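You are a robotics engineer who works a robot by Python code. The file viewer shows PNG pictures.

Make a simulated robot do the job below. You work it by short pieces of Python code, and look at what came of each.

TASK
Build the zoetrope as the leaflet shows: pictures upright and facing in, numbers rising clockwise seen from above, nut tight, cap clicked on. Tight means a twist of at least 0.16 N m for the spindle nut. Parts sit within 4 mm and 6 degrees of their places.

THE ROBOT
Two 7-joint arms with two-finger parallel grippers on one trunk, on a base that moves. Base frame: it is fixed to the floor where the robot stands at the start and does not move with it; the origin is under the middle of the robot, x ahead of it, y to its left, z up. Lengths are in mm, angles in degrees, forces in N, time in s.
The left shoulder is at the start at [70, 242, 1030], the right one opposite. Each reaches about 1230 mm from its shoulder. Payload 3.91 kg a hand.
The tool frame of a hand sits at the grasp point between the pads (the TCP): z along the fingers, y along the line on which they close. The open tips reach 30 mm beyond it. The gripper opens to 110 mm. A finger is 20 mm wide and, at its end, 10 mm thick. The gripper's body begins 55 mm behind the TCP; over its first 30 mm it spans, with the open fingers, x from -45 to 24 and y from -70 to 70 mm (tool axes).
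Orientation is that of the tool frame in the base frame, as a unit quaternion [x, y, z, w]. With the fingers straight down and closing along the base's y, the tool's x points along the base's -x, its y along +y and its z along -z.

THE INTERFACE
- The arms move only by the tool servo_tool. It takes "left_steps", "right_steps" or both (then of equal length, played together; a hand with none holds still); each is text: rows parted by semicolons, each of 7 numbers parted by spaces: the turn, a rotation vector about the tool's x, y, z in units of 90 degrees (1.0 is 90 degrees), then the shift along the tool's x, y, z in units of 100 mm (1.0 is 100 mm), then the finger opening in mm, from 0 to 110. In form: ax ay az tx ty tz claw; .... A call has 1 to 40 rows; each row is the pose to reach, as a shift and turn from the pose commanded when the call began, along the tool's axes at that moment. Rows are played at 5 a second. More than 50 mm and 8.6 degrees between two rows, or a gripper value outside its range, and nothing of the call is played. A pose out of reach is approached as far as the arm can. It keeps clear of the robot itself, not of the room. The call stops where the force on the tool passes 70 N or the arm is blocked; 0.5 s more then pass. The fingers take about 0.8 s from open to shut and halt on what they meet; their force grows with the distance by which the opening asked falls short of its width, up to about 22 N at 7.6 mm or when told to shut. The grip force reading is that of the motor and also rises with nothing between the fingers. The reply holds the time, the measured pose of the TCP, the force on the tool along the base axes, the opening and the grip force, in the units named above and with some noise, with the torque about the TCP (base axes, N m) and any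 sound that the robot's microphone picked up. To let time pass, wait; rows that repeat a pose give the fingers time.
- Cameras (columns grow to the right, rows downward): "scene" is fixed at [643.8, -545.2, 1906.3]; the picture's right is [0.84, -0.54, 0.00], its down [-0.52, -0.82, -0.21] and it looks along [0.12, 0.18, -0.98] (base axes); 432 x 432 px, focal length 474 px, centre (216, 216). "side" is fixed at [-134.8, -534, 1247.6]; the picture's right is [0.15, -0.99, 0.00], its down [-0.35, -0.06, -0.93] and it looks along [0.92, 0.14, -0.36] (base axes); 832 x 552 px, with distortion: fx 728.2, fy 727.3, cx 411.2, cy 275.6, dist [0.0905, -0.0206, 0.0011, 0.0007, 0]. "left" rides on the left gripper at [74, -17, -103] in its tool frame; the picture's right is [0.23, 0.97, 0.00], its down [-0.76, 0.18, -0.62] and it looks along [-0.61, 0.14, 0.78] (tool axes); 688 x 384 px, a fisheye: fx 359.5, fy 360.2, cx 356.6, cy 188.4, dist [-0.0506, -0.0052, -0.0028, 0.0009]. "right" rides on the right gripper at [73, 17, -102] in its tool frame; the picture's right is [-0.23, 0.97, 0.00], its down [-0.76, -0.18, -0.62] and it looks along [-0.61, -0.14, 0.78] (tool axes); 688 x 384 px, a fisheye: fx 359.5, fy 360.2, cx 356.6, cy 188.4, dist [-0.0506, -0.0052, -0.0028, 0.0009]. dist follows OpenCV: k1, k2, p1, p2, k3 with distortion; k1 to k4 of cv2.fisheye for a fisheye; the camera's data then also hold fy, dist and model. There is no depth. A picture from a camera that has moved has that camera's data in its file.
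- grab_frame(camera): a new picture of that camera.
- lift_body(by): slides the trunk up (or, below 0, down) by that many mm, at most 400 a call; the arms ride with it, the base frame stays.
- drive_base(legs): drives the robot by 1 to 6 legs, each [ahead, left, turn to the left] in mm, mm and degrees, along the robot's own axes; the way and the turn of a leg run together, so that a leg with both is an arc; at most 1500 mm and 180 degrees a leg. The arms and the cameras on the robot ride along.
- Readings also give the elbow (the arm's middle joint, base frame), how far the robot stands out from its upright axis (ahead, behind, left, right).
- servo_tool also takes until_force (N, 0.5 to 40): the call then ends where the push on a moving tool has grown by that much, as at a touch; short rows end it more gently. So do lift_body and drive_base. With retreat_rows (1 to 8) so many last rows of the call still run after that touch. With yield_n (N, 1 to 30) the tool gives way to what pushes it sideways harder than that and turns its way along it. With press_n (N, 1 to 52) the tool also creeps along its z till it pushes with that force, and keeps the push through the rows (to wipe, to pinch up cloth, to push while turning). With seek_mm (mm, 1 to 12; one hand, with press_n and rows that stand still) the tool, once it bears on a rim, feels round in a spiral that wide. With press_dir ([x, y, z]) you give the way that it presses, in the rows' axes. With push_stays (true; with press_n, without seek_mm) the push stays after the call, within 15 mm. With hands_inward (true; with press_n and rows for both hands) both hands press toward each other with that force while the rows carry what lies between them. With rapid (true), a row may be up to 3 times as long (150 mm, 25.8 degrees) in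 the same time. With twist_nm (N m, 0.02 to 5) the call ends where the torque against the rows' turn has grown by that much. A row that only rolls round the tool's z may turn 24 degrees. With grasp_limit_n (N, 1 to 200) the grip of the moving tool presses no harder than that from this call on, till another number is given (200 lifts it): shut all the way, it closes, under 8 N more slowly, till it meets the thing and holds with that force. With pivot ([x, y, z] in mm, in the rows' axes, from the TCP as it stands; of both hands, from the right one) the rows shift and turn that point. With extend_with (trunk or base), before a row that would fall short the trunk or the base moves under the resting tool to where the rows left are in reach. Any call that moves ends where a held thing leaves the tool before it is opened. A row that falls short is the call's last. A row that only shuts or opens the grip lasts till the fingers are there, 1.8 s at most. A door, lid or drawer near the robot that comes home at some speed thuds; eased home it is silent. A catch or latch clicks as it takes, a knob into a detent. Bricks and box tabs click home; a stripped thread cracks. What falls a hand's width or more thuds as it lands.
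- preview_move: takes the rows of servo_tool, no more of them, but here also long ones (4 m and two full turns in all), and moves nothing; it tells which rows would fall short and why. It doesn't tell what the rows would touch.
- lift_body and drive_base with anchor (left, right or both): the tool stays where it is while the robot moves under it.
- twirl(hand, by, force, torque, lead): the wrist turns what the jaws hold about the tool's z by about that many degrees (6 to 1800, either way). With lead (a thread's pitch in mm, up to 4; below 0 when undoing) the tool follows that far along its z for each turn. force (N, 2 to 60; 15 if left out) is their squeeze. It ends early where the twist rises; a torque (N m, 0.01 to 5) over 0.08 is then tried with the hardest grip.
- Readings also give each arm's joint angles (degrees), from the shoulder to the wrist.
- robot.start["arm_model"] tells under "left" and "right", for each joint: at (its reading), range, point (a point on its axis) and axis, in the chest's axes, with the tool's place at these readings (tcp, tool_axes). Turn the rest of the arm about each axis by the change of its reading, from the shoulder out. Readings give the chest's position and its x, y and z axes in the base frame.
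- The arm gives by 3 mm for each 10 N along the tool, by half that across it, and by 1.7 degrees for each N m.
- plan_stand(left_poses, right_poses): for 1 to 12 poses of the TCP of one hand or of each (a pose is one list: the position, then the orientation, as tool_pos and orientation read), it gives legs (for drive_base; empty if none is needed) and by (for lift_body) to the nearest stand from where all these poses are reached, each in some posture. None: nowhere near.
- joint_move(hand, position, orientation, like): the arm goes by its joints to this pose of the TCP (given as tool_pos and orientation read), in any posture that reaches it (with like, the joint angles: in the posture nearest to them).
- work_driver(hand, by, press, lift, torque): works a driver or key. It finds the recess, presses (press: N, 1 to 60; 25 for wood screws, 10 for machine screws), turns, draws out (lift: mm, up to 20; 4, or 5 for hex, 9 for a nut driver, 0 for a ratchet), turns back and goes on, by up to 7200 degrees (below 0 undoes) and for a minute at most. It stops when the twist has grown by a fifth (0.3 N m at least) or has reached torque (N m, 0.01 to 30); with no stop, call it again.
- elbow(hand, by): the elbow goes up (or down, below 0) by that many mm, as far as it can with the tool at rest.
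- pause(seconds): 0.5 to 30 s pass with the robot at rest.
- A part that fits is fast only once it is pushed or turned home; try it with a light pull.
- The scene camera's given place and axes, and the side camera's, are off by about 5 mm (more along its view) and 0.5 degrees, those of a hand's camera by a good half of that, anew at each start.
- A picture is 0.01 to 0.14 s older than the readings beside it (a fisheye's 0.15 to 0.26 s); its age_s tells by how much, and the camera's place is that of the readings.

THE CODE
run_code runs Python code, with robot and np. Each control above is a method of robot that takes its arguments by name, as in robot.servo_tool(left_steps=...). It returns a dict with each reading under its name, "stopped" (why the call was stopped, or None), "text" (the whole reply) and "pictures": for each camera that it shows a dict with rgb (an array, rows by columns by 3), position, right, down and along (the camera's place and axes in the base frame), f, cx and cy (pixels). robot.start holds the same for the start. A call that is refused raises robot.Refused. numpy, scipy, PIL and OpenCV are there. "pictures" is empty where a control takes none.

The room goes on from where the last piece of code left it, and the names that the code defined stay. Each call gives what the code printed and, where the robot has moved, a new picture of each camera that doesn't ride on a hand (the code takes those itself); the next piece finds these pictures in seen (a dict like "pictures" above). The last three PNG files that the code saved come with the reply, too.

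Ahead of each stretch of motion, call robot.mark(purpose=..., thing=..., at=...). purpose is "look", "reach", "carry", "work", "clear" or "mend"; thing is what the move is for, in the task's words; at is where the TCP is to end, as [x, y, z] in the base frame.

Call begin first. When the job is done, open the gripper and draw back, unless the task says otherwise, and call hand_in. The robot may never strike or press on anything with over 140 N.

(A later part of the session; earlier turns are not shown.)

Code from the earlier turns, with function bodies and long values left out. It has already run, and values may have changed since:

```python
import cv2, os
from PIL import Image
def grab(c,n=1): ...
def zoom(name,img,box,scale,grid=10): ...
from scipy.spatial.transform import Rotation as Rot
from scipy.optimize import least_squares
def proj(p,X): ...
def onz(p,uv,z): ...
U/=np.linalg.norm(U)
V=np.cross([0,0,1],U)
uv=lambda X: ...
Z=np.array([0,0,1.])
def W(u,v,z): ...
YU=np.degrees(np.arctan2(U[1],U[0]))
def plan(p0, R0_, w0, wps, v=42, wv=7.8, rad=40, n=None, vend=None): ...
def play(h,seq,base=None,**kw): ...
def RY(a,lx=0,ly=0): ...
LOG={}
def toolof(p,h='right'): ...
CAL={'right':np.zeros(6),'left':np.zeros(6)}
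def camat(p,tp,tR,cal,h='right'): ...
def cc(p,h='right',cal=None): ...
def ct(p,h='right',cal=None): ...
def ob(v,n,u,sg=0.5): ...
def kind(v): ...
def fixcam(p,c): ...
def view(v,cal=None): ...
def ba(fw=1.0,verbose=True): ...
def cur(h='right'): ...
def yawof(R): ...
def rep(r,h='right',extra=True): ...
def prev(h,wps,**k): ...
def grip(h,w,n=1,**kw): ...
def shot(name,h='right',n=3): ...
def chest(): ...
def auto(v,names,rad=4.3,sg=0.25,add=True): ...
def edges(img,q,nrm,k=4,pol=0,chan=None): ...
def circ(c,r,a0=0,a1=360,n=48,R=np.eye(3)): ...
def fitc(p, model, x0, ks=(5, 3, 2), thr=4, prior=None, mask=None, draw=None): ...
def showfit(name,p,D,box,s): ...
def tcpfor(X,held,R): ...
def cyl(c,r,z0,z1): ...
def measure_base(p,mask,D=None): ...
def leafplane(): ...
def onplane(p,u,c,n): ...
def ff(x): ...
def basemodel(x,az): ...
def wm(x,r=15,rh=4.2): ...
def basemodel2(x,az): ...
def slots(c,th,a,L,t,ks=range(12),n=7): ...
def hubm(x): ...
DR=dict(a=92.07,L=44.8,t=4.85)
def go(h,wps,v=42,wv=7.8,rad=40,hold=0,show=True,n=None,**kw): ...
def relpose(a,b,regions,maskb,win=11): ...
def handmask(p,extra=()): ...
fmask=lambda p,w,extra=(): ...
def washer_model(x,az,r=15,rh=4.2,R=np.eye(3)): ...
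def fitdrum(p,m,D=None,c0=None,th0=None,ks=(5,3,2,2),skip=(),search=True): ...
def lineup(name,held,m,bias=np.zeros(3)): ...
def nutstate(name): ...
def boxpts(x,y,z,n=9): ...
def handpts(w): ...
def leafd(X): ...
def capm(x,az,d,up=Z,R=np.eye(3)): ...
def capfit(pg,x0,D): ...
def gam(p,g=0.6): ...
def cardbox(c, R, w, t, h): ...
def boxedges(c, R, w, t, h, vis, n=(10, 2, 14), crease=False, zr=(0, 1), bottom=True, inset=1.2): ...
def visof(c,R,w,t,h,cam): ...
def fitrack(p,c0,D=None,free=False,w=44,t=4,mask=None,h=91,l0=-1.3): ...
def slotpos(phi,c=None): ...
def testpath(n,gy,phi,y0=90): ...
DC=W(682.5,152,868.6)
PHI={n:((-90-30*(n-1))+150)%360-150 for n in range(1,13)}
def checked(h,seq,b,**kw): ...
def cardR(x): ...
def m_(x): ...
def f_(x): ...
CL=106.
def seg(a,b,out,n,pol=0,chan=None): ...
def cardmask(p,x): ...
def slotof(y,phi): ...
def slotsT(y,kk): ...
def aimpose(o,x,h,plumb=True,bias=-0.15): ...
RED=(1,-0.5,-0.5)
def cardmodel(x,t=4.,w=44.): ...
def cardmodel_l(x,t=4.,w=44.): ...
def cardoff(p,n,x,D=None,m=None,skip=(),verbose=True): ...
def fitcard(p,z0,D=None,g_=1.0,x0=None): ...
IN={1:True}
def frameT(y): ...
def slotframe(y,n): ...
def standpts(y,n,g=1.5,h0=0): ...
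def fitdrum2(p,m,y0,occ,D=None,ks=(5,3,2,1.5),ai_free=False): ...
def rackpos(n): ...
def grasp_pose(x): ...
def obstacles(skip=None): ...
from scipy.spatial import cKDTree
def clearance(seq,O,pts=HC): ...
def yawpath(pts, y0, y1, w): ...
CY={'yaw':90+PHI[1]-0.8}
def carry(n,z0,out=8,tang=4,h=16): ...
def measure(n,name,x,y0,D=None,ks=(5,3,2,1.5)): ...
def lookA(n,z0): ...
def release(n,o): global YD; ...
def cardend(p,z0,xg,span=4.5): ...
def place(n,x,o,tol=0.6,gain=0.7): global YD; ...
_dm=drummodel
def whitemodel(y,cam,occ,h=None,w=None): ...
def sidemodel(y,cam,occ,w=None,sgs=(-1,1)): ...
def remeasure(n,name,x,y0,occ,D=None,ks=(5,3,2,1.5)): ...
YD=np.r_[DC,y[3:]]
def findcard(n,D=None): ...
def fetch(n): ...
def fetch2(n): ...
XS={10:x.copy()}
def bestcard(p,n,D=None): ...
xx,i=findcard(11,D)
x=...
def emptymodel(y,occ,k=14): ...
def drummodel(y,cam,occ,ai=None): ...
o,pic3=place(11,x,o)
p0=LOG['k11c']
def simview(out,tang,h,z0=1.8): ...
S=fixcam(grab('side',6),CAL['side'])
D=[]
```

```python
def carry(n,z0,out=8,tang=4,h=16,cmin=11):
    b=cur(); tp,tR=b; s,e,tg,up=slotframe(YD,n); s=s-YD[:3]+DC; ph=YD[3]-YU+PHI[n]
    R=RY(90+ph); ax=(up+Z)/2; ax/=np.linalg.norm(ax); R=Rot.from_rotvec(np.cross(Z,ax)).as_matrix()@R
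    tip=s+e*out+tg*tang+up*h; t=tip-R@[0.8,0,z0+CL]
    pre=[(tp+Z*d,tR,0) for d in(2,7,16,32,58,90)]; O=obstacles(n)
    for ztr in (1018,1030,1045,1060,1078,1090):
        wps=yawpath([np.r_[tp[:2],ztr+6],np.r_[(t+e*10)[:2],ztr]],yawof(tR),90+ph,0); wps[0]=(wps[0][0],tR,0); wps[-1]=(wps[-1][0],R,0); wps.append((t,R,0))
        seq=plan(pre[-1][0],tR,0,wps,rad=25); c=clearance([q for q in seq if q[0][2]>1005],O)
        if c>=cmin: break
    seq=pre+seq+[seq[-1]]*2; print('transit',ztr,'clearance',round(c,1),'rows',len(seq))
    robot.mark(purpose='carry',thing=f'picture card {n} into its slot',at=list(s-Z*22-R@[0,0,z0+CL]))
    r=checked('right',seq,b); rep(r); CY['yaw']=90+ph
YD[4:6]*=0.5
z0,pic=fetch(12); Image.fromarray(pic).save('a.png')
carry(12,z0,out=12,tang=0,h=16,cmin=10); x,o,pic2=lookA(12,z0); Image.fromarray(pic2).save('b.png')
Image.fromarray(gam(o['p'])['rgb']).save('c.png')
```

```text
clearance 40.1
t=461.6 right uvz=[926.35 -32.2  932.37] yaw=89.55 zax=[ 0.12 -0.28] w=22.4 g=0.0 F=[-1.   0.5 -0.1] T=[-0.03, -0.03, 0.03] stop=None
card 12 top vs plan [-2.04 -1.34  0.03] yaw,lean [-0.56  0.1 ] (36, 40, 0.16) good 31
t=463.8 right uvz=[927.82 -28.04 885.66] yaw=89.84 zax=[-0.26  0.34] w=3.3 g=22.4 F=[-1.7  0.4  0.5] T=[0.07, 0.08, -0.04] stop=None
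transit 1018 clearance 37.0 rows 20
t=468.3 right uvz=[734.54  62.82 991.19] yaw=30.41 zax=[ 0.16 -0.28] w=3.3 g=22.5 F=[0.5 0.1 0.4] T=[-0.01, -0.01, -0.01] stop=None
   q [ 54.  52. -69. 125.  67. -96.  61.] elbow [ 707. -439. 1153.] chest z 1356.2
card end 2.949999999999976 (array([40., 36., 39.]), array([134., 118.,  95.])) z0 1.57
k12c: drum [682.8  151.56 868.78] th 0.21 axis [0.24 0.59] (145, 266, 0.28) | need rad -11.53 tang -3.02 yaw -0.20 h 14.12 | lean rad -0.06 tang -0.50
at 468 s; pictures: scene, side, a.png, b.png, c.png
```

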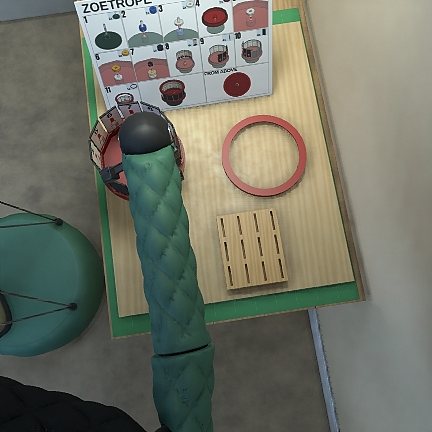

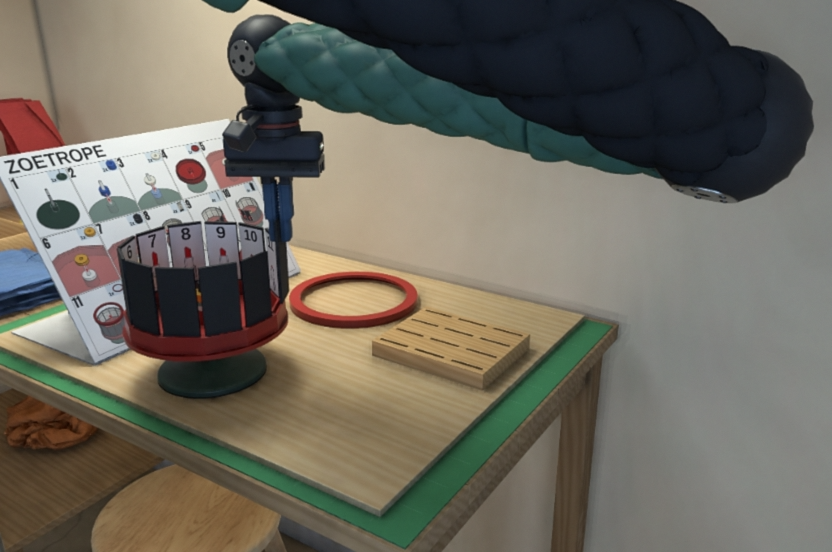

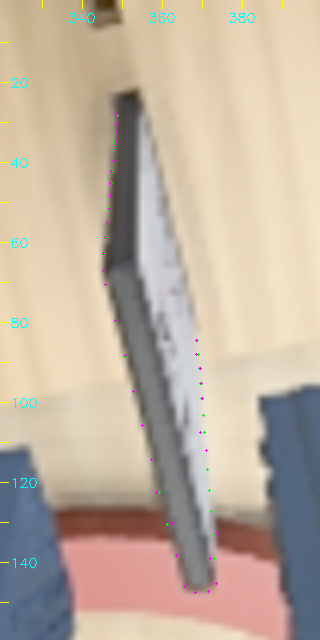

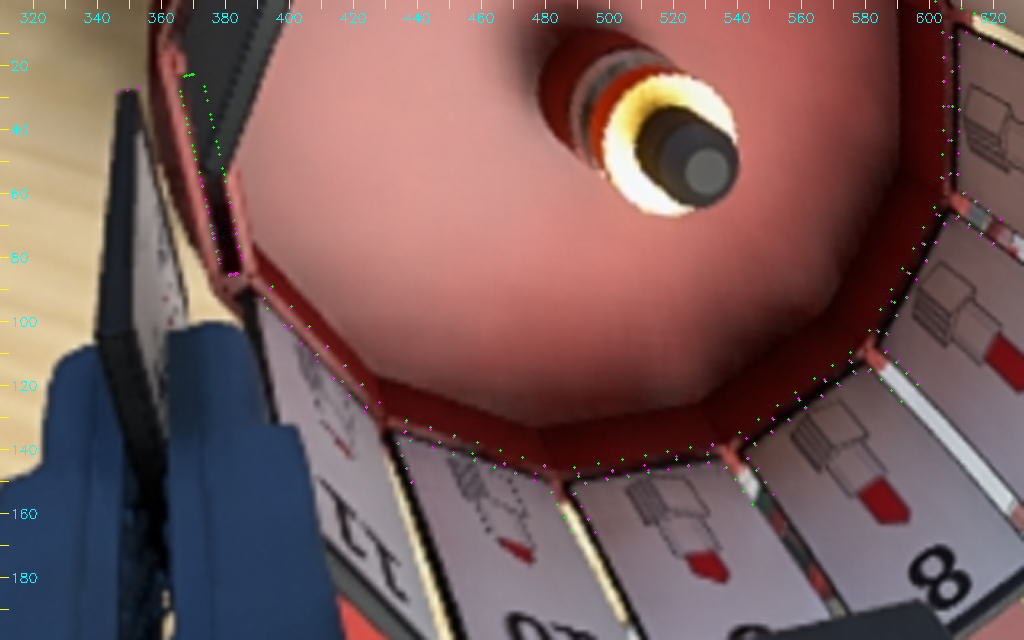

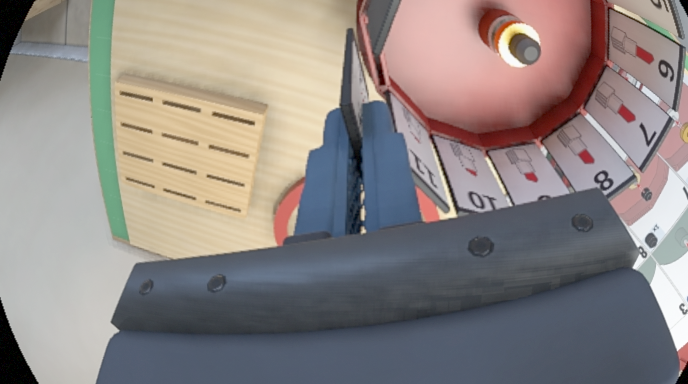

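```python
oA=o; pA=LOG['k12c']; XS[12]=x.copy()
def nzg(p):
    g=cv2.cvtColor(p['rgb'],cv2.COLOR_RGB2GRAY).astype(np.float32); mu=cv2.GaussianBlur(g,(0,0),5); sd=np.sqrt(cv2.GaussianBlur((g-mu)**2,(0,0),5))+5
    return np.clip(128+50*(g-mu)/sd,0,255).astype(np.uint8)
A=cc(pA); mA=cv2.erode(cardmask(pA,x),np.ones((13,13),np.uint8)); gA=nzg(pA); F=[];X=[]
for k in(6,7,8,9,10):
    o_,e,s,up=slotframe(oA['y'],k); m=np.zeros_like(gA)
    cv2.fillConvexPoly(m,cv2.convexHull(proj(A,[o_-e*2+s*a+up*h for a in(-16,16) for h in(3,55)]).round().astype(np.int32)),1)
    f=cv2.goodFeaturesToTrack(gA,14,0.05,4,mask=m*mA)
    if f is not None: f=f.reshape(-1,2); F.append(f); X.append(onplane(A,f,o_-e*2,e))
m=np.zeros_like(gA); m[84:205,122:255]=1; f=cv2.goodFeaturesToTrack(gA,30,0.1,5,mask=m*mA).reshape(-1,2); F.append(f); X.append(onz(A,f,791))
FA=np.vstack(F).astype(np.float32); XA=np.vstack(X); print(len(FA))
def track(name):
    b=shot(name); B=cc(b); mb=cv2.erode(cardmask(b,x),np.ones((13,13),np.uint8)); g0=proj(B,XA).astype(np.float32)
    g1,stt,err=cv2.calcOpticalFlowPyrLK(gA,nzg(b),FA,g0.copy(),winSize=(13,13),maxLevel=1,flags=cv2.OPTFLOW_USE_INITIAL_FLOW)
    k=(stt.ravel()==1)&(np.linalg.norm(g1-g0,axis=1)<7)&(mb[g1[:,1].astype(int).clip(0,383),g1[:,0].astype(int).clip(0,687)]>0)
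    tp,tR=toolof(b)
    def ff(q):
        c=camat(b,tp+q[:3],Rot.from_rotvec(q[3:],degrees=True).as_matrix()@tR,CAL['right'])
        return np.r_[(proj(c,XA[k])-g1[k]).ravel(),q[3:]/0.2*0.2,q[:3]/1.5*0.2]
    s=least_squares(ff,np.zeros(6),loss='cauchy',f_scale=0.3)
    tp2=tp+s.x[:3]; R2=Rot.from_rotvec(s.x[3:],degrees=True).as_matrix()@tR
    d=oA['s']-(tp2+R2@(x[:3]+[0,0,CL]))
    r=dict(tp=tp,tR=tR,rad=d@oA['e'],tan=d@oA['tg'],h=-d@oA['up'],p=b)
    print(name,'n',k.sum(),'res',round(np.median(np.abs(s.fun)),2),'corr',uv(s.x[:3]),s.x[3:],'| need rad %.2f tang %.2f h %.2f'%(r['rad'],r['tan'],r['h']))
    return r
e,tg,up=oA['e'],oA['tg'],oA['up']
t=oA['s']+up*6+e*1.5-oA['tR']@(x[:3]+[0,0,CL])
r=go('right',[(t,oA['tR'],0)],v=7,hold=1)
q=track('k12d'); D=[]; o=measure(12,'k12d',x,oA['y'],D)
Image.fromarray(showfit(None,gam(o['p']),D,(325,0,405,130),7)).save('a.png')
```

```text
89
t=469.5 right uvz=[732.8   71.95 982.09] yaw=30.50 zax=[ 0.19 -0.37] w=3.3 g=22.2 F=[0.1 0.3 0.1] T=[0.06, 0.01, 0.02] stop=None
   q [ 53.  50. -69. 124.  66. -96.  62.] elbow [ 709. -432. 1143.] chest z 1356.2
k12d n 89 res 0.09 corr [ 0.11 -0.31  0.76] [ 0.09 -0.02 -0.1 ] | need rad -3.04 tang 0.10 h 5.87
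k12d: drum [683.11 151.76 867.33] th 0.68 axis [0.5  0.28] (110, 266, 0.36) | need rad -2.85 tang -1.06 yaw 0.18 h 7.20 | lean rad 0.43 tang -0.54
at 470 s; pictures: scene, side, a.png
```

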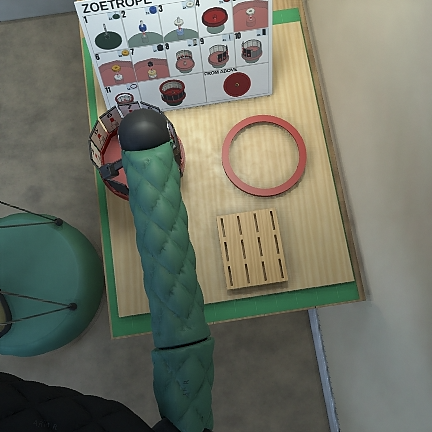

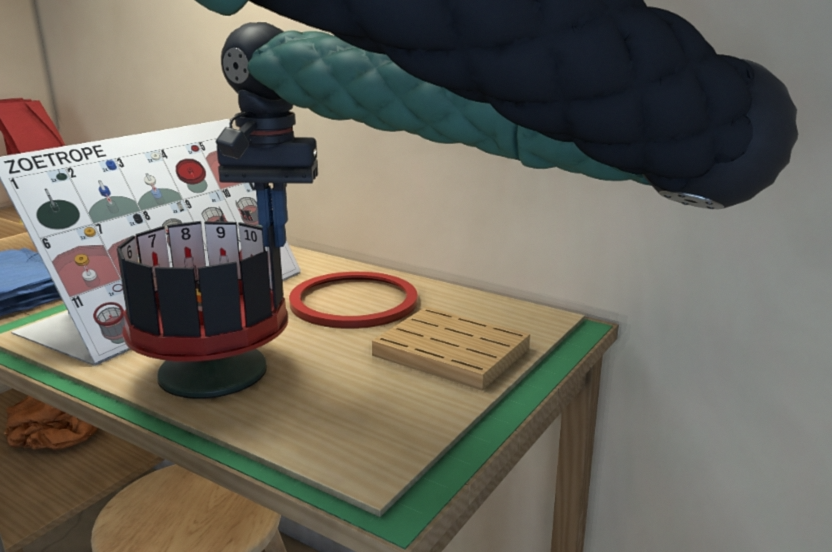

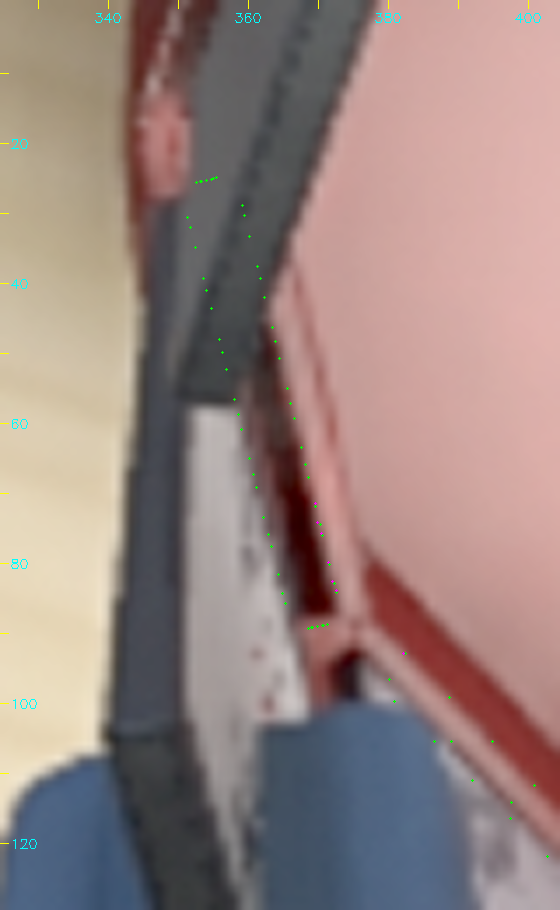

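```python
go('right',[(q['tp']+e*q['rad']*0.95+tg*q['tan']-up*1.8,q['tR'],0)],n=2,hold=1,show=False)
q=track('k12e')
for j in range(2):
    if max(abs(q['rad']),abs(q['tan'])*0.75)<0.6 or q['h']<1.5: break
    go('right',[(q['tp']+0.7*(e*q['rad']+tg*q['tan'])-up*0.7,q['tR'],0)],n=2,hold=1,show=False); q=track('k12e')
qB=q
dn=q['tR'][:,2]; a=q['tp']+0.7*(e*q['rad']+tg*q['tan'])
seq=[(a+dn*d,q['tR'],0) for d in [0.3]+[w for w in(1.5,3,4.5,6,8,10.5,14,18,22) if w<q['h']+19]+[q['h']+20,q['h']+21.5]]
r=play('right',seq+[seq[-1]],base=(q['tp'],q['tR']),until_force=6); rep(r,extra=False)
o=measure(12,'k12f',x,oA['y'])
Image.fromarray(np.hstack([zoom(None,gam(qB['p'])['rgb'],(330,10,390,110),6.4),zoom(None,gam(o['p'])['rgb'],(330,10,390,110),6.4)])).save('a.png')
```

```text
k12e n 89 res 0.08 corr [0.65 0.69 0.72] [0.11 0.03 0.01] | need rad -0.42 tang 0.16 h 4.24
t=472.3 right uvz=[731.75  73.92 974.67] yaw=30.44 zax=[ 0.31 -0.31] w=3.3 g=22.3 F=[-0.   0.8  0.2] T=[0.0, -0.01, 0.0] stop=stopped in row 8 (right hand): the force on the tool changed by as much as was asked; the commanded pose now lies on the row's line, as far along as the tool got
    ["stopped in row 8 (right hand): the force on the tool changed by as much as was asked; the commanded pose now lies on the row's line, as far along as the tool got"]
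k12f: drum [682.96 151.12 868.3 ] th 0.04 axis [-0.5   0.27] (105, 266, 0.34) | need rad -0.15 tang 0.84 yaw -0.40 h -1.98 | lean rad -0.05 tang 0.18
at 472 s; pictures: scene, side, a.png
```

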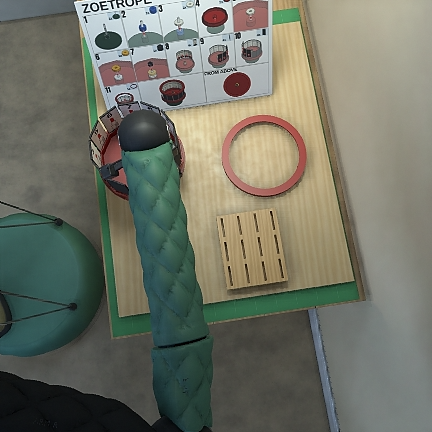

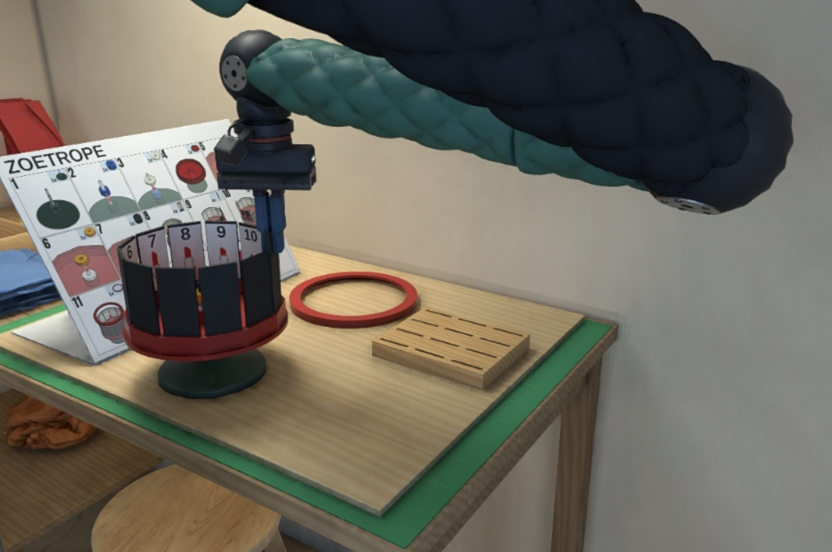

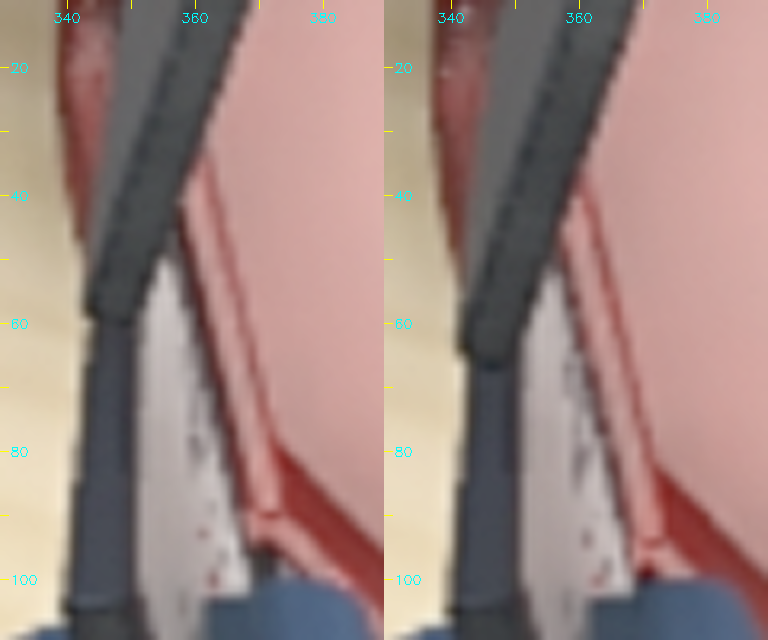

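```python
q2=track('k12f')
pa=gam(qB['p']); pb=gam(q2['p'])
def ov(p,r):
    B=cc(p); return p
Image.fromarray(np.hstack([zoom(None,pa['rgb'],(335,30,390,125),10),zoom(None,pb['rgb'],(335,30,390,125),10)])).save('a.png')
S=fixcam(grab('side',8),CAL['side']); zoom('b.png',gam(S)['rgb'],(240,225,310,335),9)
print(robot.pause(seconds=0.5)['text'][:600])
```

```text
k12f n 87 res 0.14 corr [ 0.02  0.6  -0.49] [ 0.13  0.09 -0.04] | need rad 0.17 tang 0.69 h -2.78
time_s: 472.9
left_tool_pos: [657.8, 235.0, 1430.6]
left_orientation: [0.001, 1.0, 0.001, -0.002]
left_wrist_force: [-0.1, -0.4, 0.6]
left_mean force: [-0.35, 0.16, 0.29]
left_torque: [0.0, -0.03, 0.0]
left_width: 109.9
left_grip_force: 0.1
left_joint angles: [112.8, 62.3, -82.2, 125.0, -64.8, 106.1, -113.0]
left_elbow: [428.9, 660.3, 1470.1]
right_tool_pos: [700.5, -228.7, 973.2]
right_orientation: [-0.058, 0.998, -0.003, 0.0]
right_wrist_force: [-0.8, -0.7, -0.6]
right_mean force: [0.17, -0.3, 0.09]
right_torque: [0.03, -0.03, 0.01]
right_width: 3.3
right_grip_force: 22.4
right_joint angles:
at 473 s; pictures: scene, side, a.png, b.png
```

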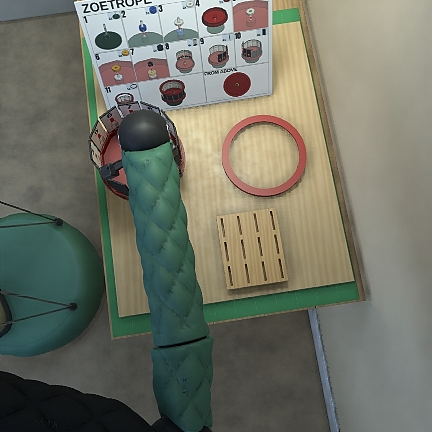

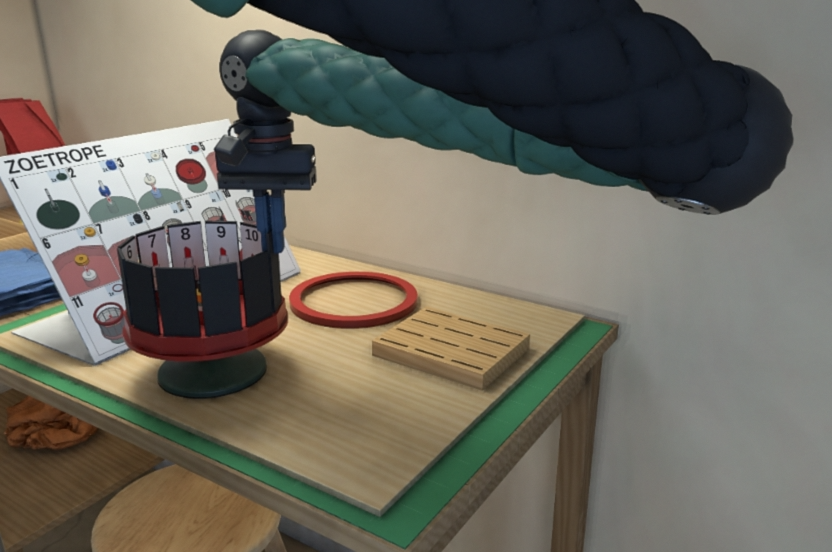

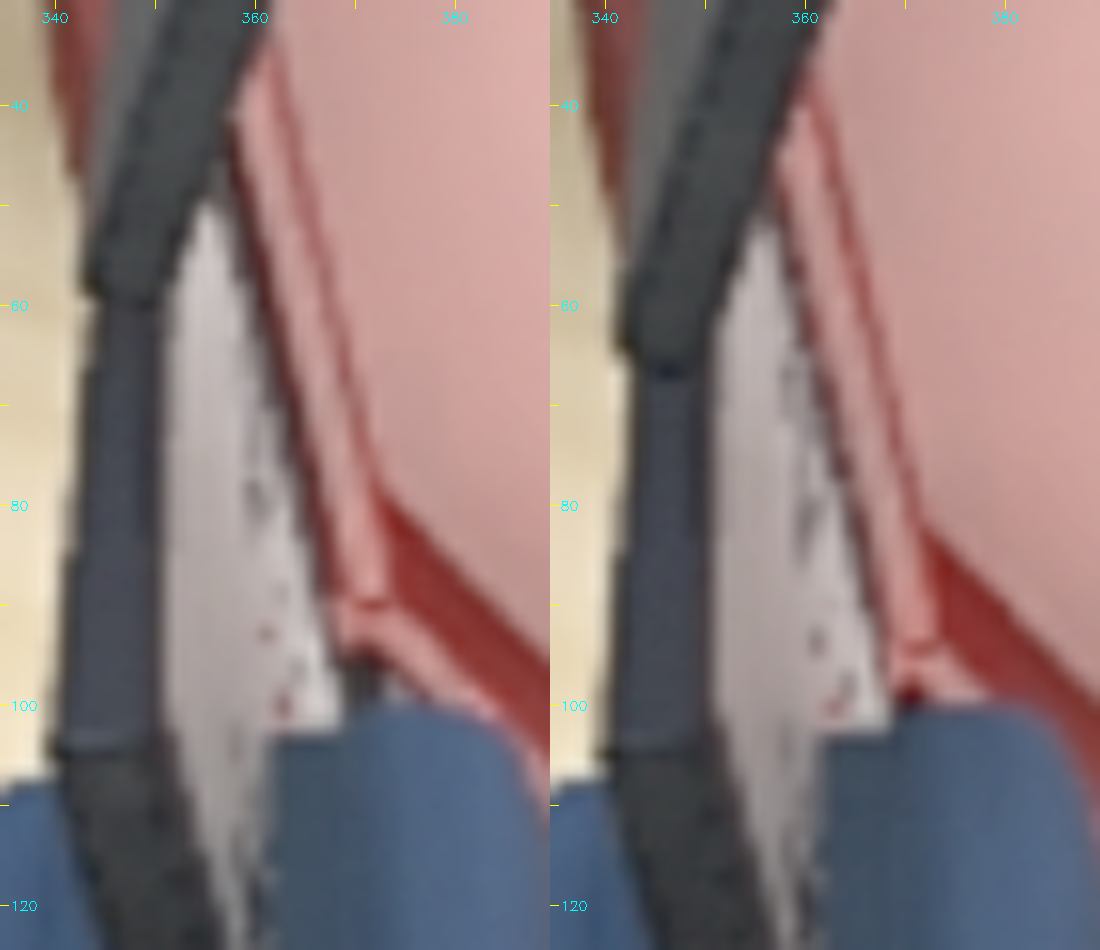

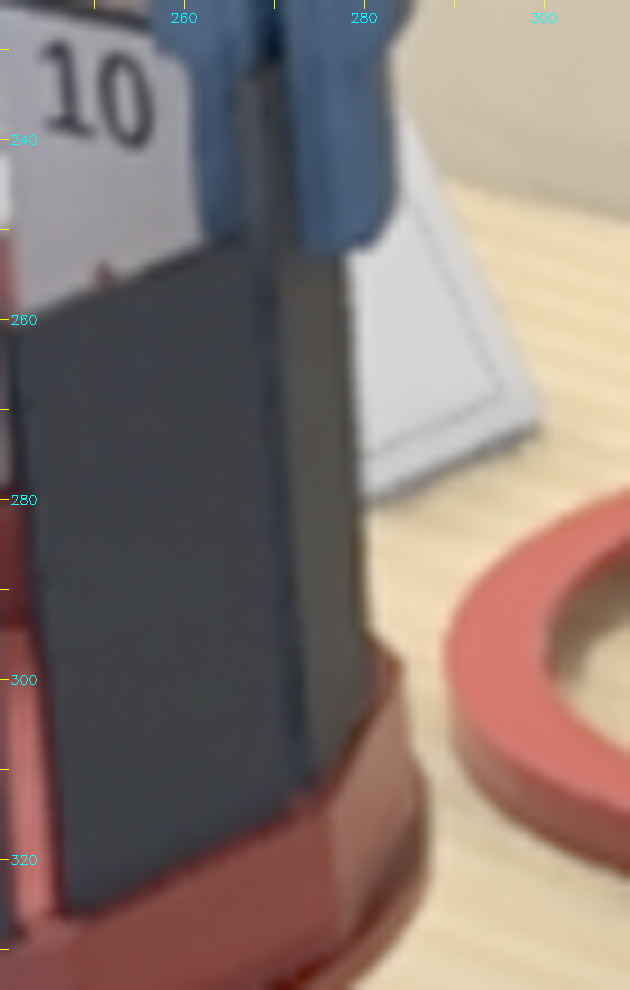

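```python
dn=q2['tR'][:,2]; a=q2['tp']+0.5*(e*q2['rad']+tg*q2['tan'])
seq=[(a+dn*d,q2['tR'],0) for d in (1,2.5,4.5,7,10.5,14,17,18.8)]
r=play('right',seq+[seq[-1]],base=(q2['tp'],q2['tR']),until_force=6); rep(r,extra=False)
o=measure(12,'k12f',x,oA['y']); q3=track('k12f')
if o['h']<-18.5: release(12,o)
zoom('a.png',gam(grab('right',4))['rgb'],(310,0,420,200),4.5)
```

```text
t=474.9 right uvz=[730.8   74.37 955.83] yaw=30.44 zax=[ 0.32 -0.44] w=3.3 g=22.0 F=[-0.3 -0.7  0.1] T=[-0.02, -0.02, 0.0] stop=None
k12f: drum [682.65 151.01 867.91] th 0.37 axis [-0.13  0.38] (109, 266, 0.29) | need rad 0.55 tang -0.03 yaw -0.07 h -20.28 | lean rad 0.15 tang -0.14
k12f n 77 res 0.21 corr [0.49 0.6  0.09] [ 0.16  0.05 -0.1 ] | need rad 0.75 tang 0.63 h -21.04
t=475.6 right uvz=[731.44  74.55 954.86] yaw=29.87 zax=[ 0.1  -0.44] w=22.4 g=0.1 F=[-0.1  0.4  0.1] T=[-0.02, -0.05, -0.02] stop=None
after: drum [682.81 151.4  868.16] -0.08 [-0.03  0.49] (95, 216, 0.34)
at 476 s; pictures: scene, side, a.png
```

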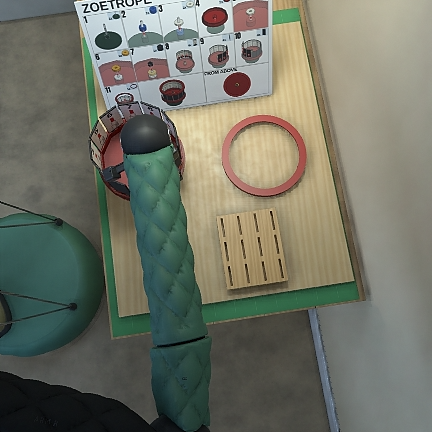

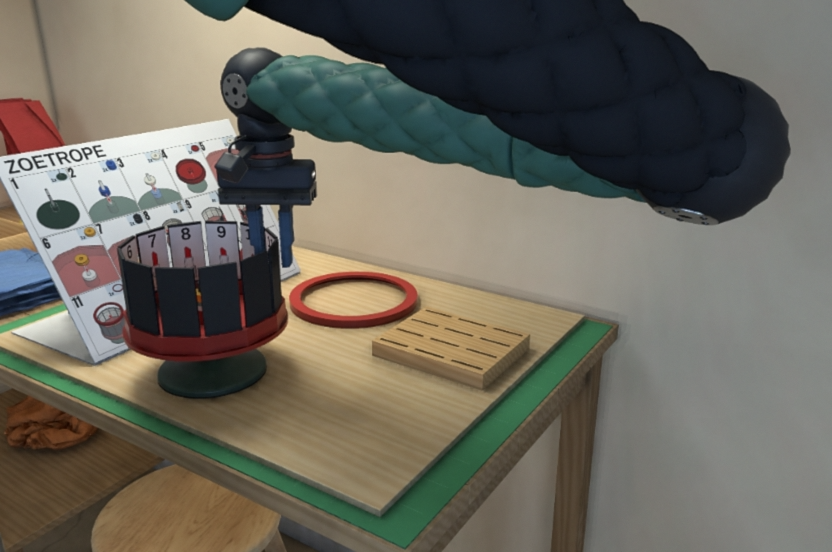

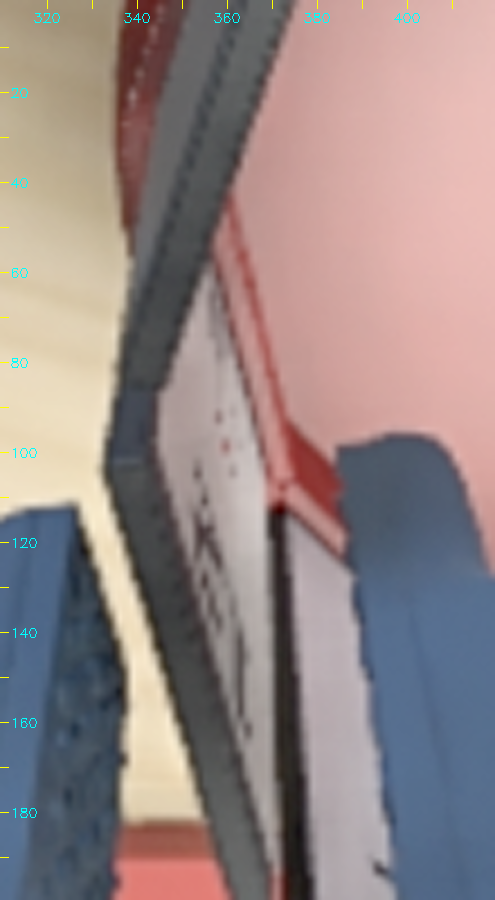

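```python
S=fixcam(grab('side',12),CAL['side']); LOG['side_r']=S
zoom('a.png',gam(S)['rgb'],(285,262,425,335),9)
zoom('b.png',LOG['k10c']['rgb'],(85,0,275,175),6)
zoom('c.png',LOG['k11c']['rgb'],(155,85,335,255),6)
```

```text
at 476 s; pictures: a.png, b.png, c.png
```

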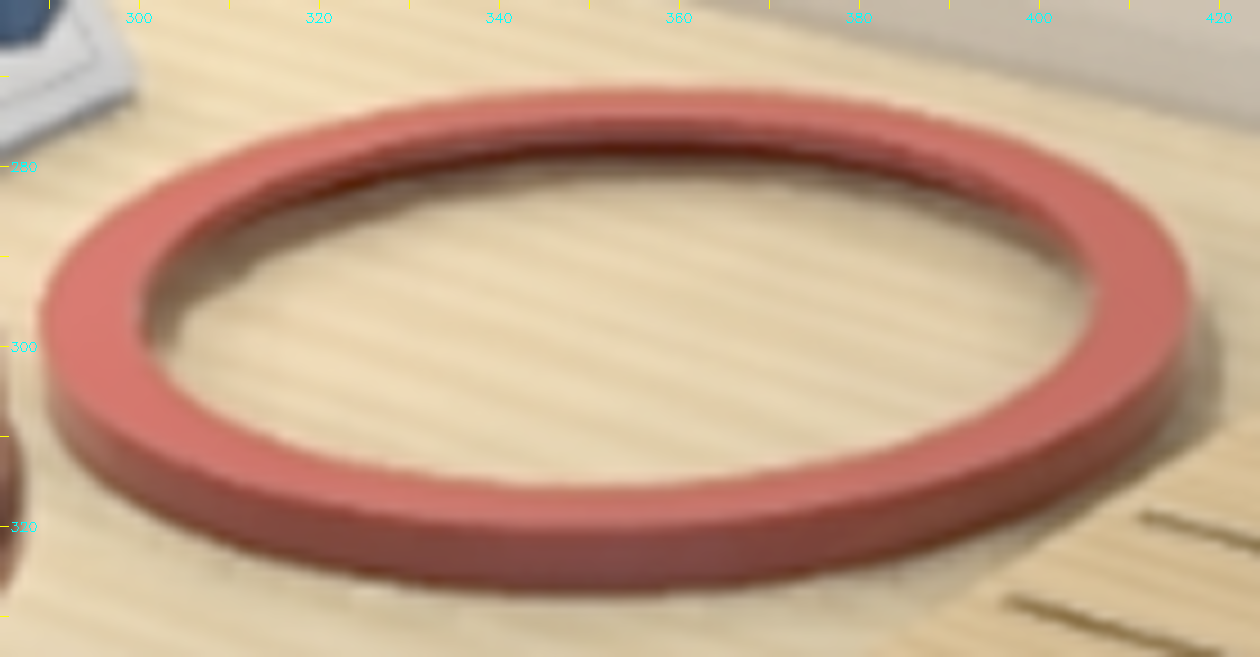

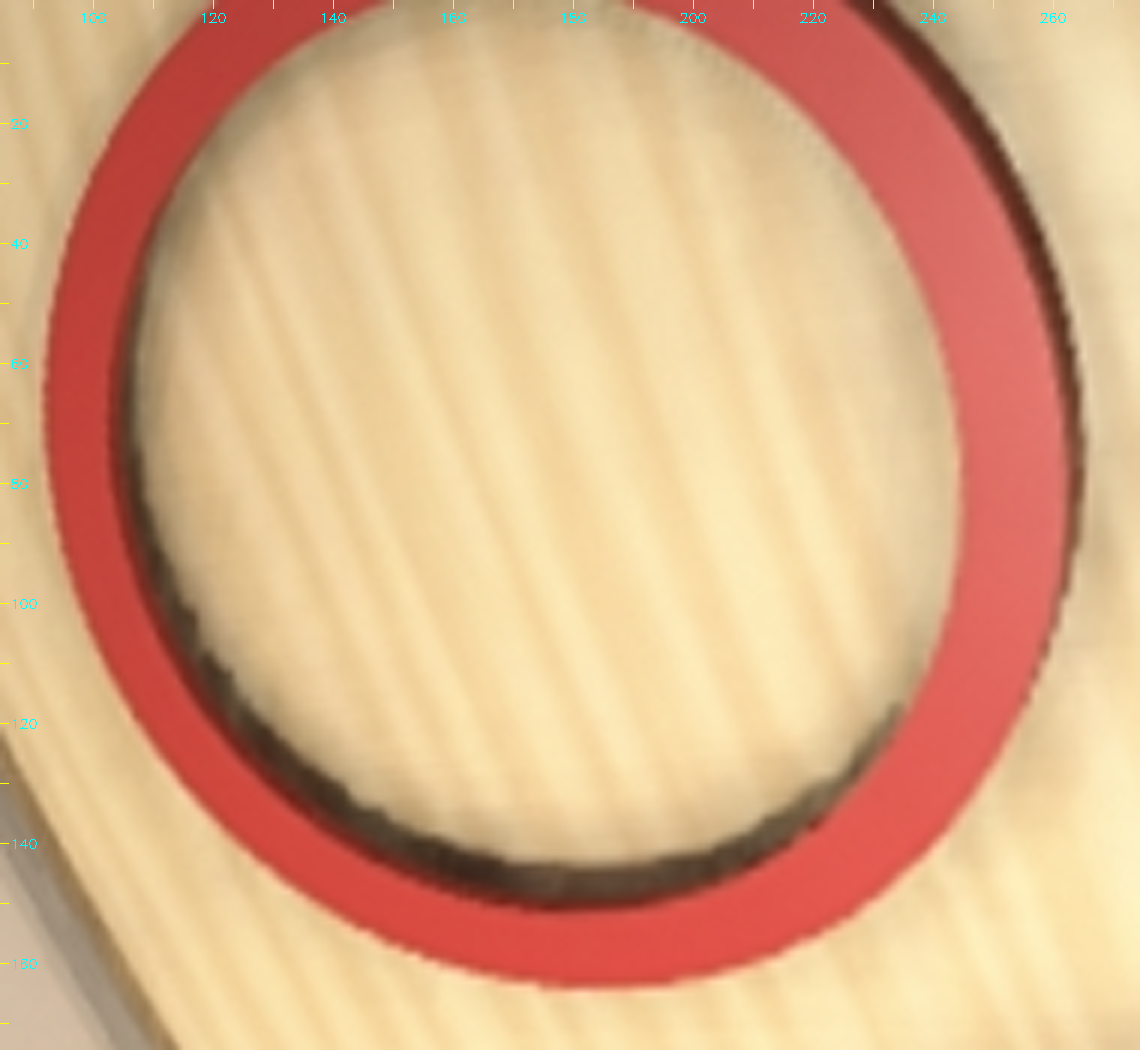

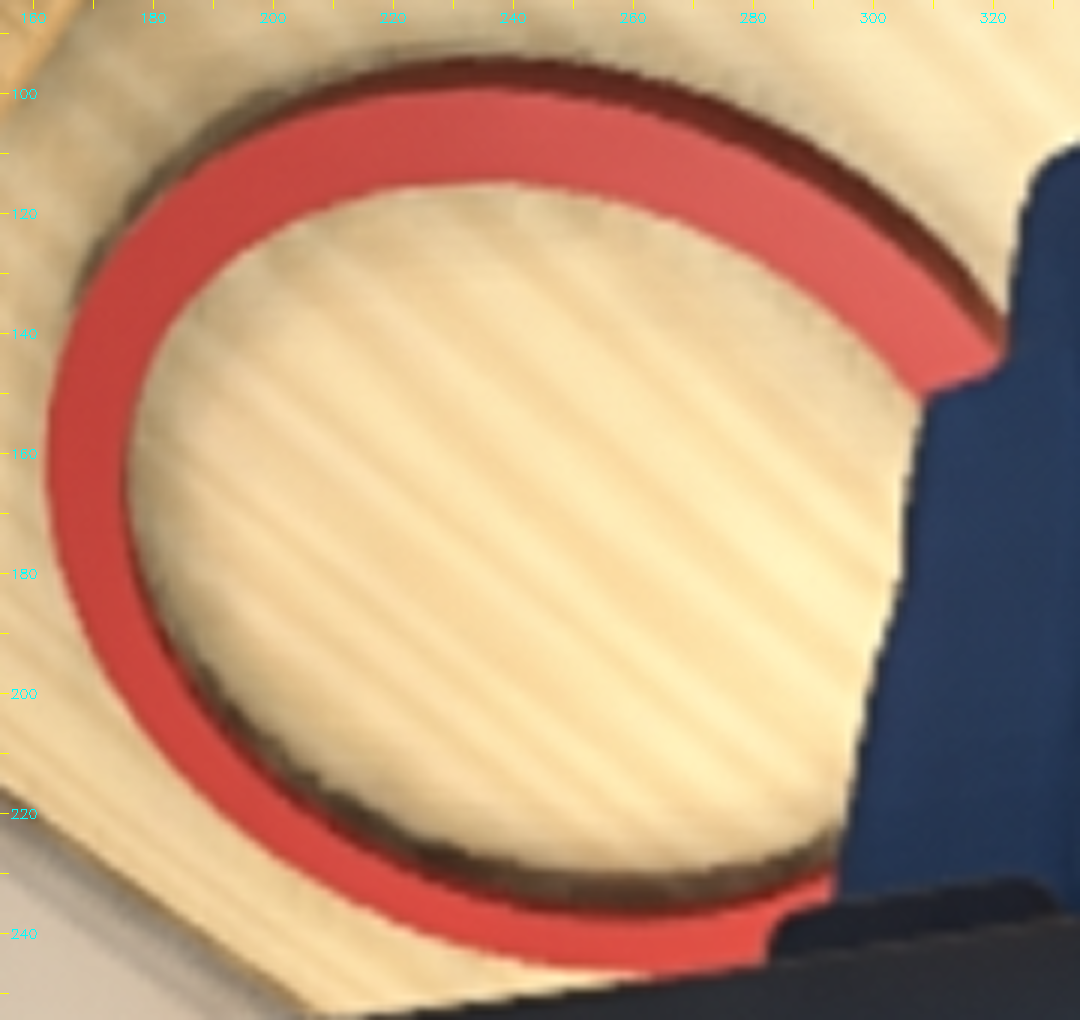

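```python
print('RED',RED)
def ringmodel(c,Ro,Ri,zt,H,T,cam,R=np.eye(3),parts='oibl'):
    # c: centre of the top face
    az=np.degrees(np.arctan2(*((R.T@(cam-c))[[1,0]]))); M=[]; up=R[:,2]
    if 'o' in parts: M.append((*circ(c,Ro,az+105,az+255,24,R),-1,RED))
    if 'i' in parts: M.append((*circ(c,Ri,az-70,az+70,24,R),1,RED))
    if 'n' in parts: M.append((*circ(c,Ro,az-55,az+55,16,R),-1,(1,0,0)))
    if 'f' in parts: M.append((*circ(c,Ri,az+125,az+235,16,R),1,(1,0,0)))
    if 'b' in parts: X,t,e=circ(c-up*H,Ro,az-55,az+55,16,R); M.append((X,t,np.tile(-up,(16,1)),1,(0,1,0)))
    if 'l' in parts: X,t,e=circ(c-up*T,Ri,az+130,az+230,16,R); M.append((X,t,np.tile(-up,(16,1)),-1,RED))
    return M
SC=fixcam(grab('scene',10),CAL['scene']); res={}
for nm,p,m in (('scene',SC,None),('side',LOG['side_r'],None),('k10c',cc(LOG['k10c']),cardmask(LOG['k10c'],XS[10])),('k11c',cc(LOG['k11c']),cardmask(LOG['k11c'],XS[11])),('k4c',cc(LOG['k4c']),cardmask(LOG['k4c'],XS[11])),('k3c',cc(LOG['k3c']),cardmask(LOG['k3c'],XS[11]))):
    D=[]
    y,i=fitc(p,lambda y:ringmodel(np.r_[y[:2],785],y[2],y[3],785,14,5,p['position'],parts='oinf'),[*W(975,115,0)[:2],102.5,85],ks=(8,5,3,2),thr=4,mask=m,draw=D)
    c=np.r_[y[:2],785]
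    h,j=fitc(p,lambda q:ringmodel(c,y[2],y[3],785,q[0],q[1],p['position'],parts='bl'),[14,5],ks=(3,2,2),thr=3,mask=m,draw=D)
    print(nm,uv(c),y[2:],i,'H,T',h,j); res[nm]=(p,D)
Image.fromarray(showfit(None,gam(res['side'][0]),res['side'][1],(285,262,425,335),8)).save('a.png')
Image.fromarray(showfit(None,res['k11c'][0],res['k11c'][1],(155,85,335,255),6)).save('b.png')
```

```text
RED (1, -0.5, -0.5)
scene [979.82 139.48 785.  ] [105.5   88.59] (80, 80, 0.08) H,T [18.67  2.81] (32, 32, 0.08)
side [974.85 135.77 785.  ] [104.75  87.28] (80, 80, 0.18) H,T [13.36  1.07] (30, 32, 0.21)
k10c [973.81 112.82 785.  ] [99.76 90.81] (16, 80, 0.73) H,T [12.55  6.5 ] (4, 32, 0.72)
k11c [978.09 137.4  785.  ] [105.52  87.92] (56, 80, 0.07) H,T [13.06  1.23] (25, 32, 0.16)
k4c [975.92 136.45 785.  ] [104.54  87.03] (26, 80, 0.06) H,T [13.37  3.77] (8, 32, 0.11)
k3c [976.05 135.45 785.  ] [105.21  87.69] (74, 80, 0.04) H,T [13.31  2.74] (32, 32, 0.15)
at 476 s; pictures: a.png, b.png
```

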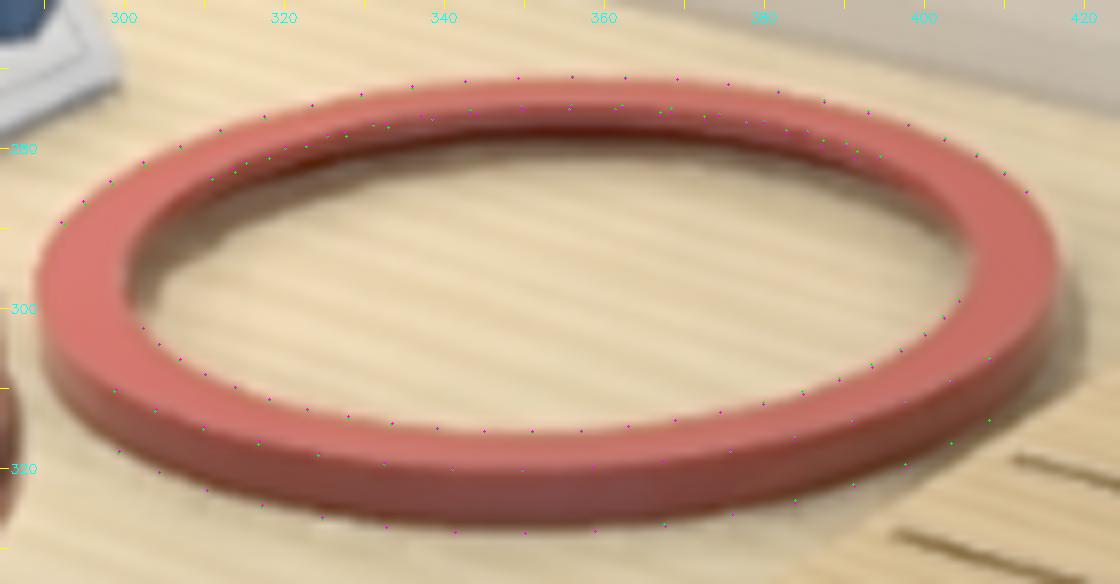

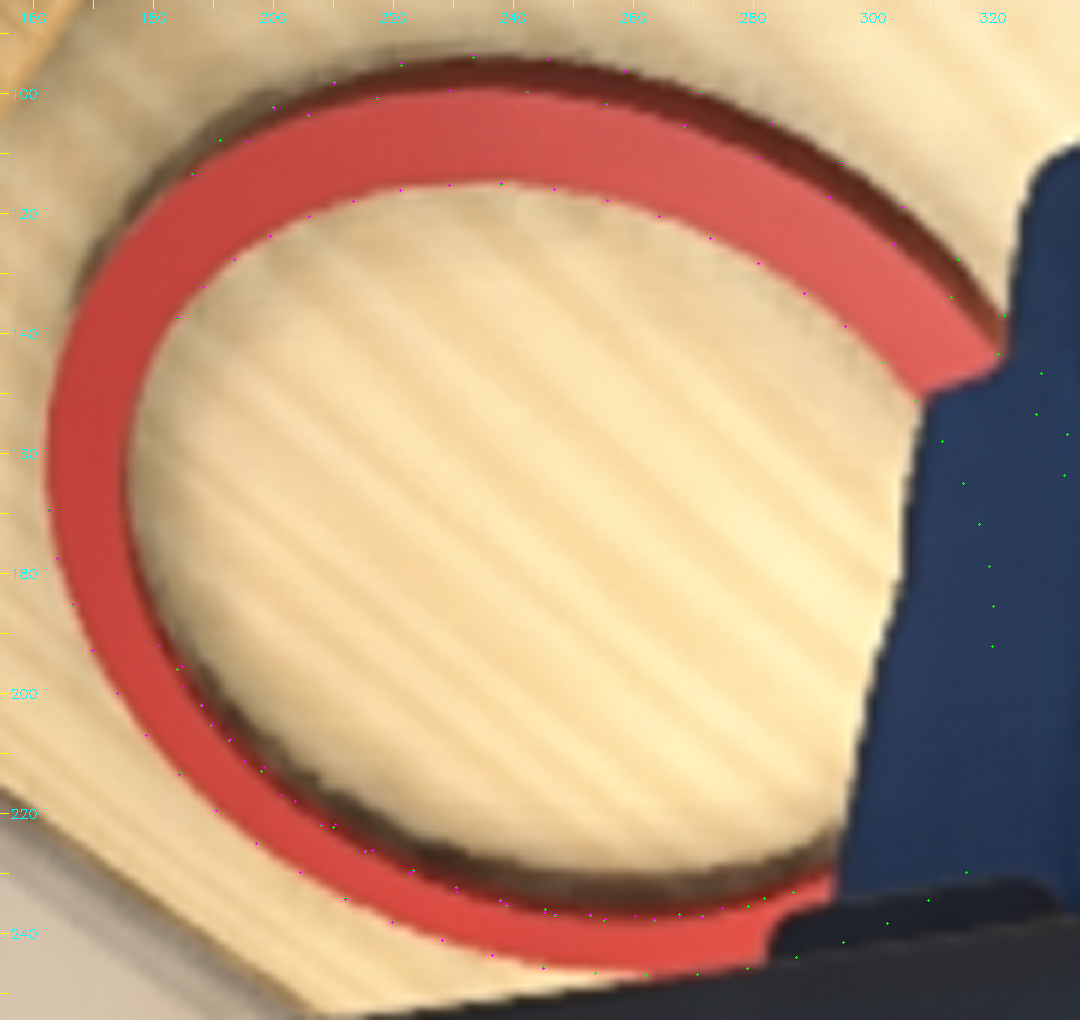

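```python
RC=W(976.5,136.3,785); RO,RI=105.1,87.6; RM=(RO+RI-0.57)/2
phi=150; er=U*np.cos(np.radians(phi))+V*np.sin(np.radians(phi)); g=RC+er*RM; g[2]=804
b=cur(); tp,tR=b
robot.mark(purpose='reach',thing='ring',at=list(g))
wps=yawpath([np.r_[tp[:2],1014],np.r_[g[:2],1000]],CY['yaw'],phi-90,36)+[(g+Z*34,RY(phi-90),36)]
wps[0]=(wps[0][0],tR,22)
seq=plan(tp,tR,22,wps,rad=24); seq+=[seq[-1]]
HB=np.array([[a,b_,c] for a in np.linspace(-45,24,6) for b_ in np.linspace(-55,55,8) for c in(-55,-85,-120)]+[[100,17,-94],[74,17,-94]]+[[a,b_,c] for a in(-10,10) for b_ in(-30,30) for c in(31,0,-30)])
print('clear',clearance([q for q in seq[3:]],obstacles(),HB),len(seq)); 
r=checked('right',seq,b); rep(r); CY['yaw']=phi-90
p=shot('r_a'); pw=cc(p); D=[]
y,i=fitc(pw,lambda y:ringmodel(np.r_[y[:2],y[2]],RO,RI,785,13.5,4,pw['position'],parts='oinf'),[*RC],ks=(8,5,3,2),thr=4,mask=fmask(p,36),draw=D,prior=lambda y:[(y[2]-785)*0.1])
print(uv(y),i)
Image.fromarray(showfit(None,p,D,(0,0,688,384),2)).save('a.png')
```

```text
clear 24.327356479964678 13
t=479.0 right uvz=[892.45 185.09 839.72] yaw=60.03 zax=[0.18 0.16] w=36.5 g=0.1 F=[ 0.2 -1.1  0.2] T=[-0.03, 0.01, 0.0] stop=None
   q [ 56.  35. -75.  90.  62. -84.  17.] elbow [ 739. -295. 1103.] chest z 1356.1
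[978.61 138.02 786.23] (50, 80, 0.15)
at 479 s; pictures: scene, side, a.png
```

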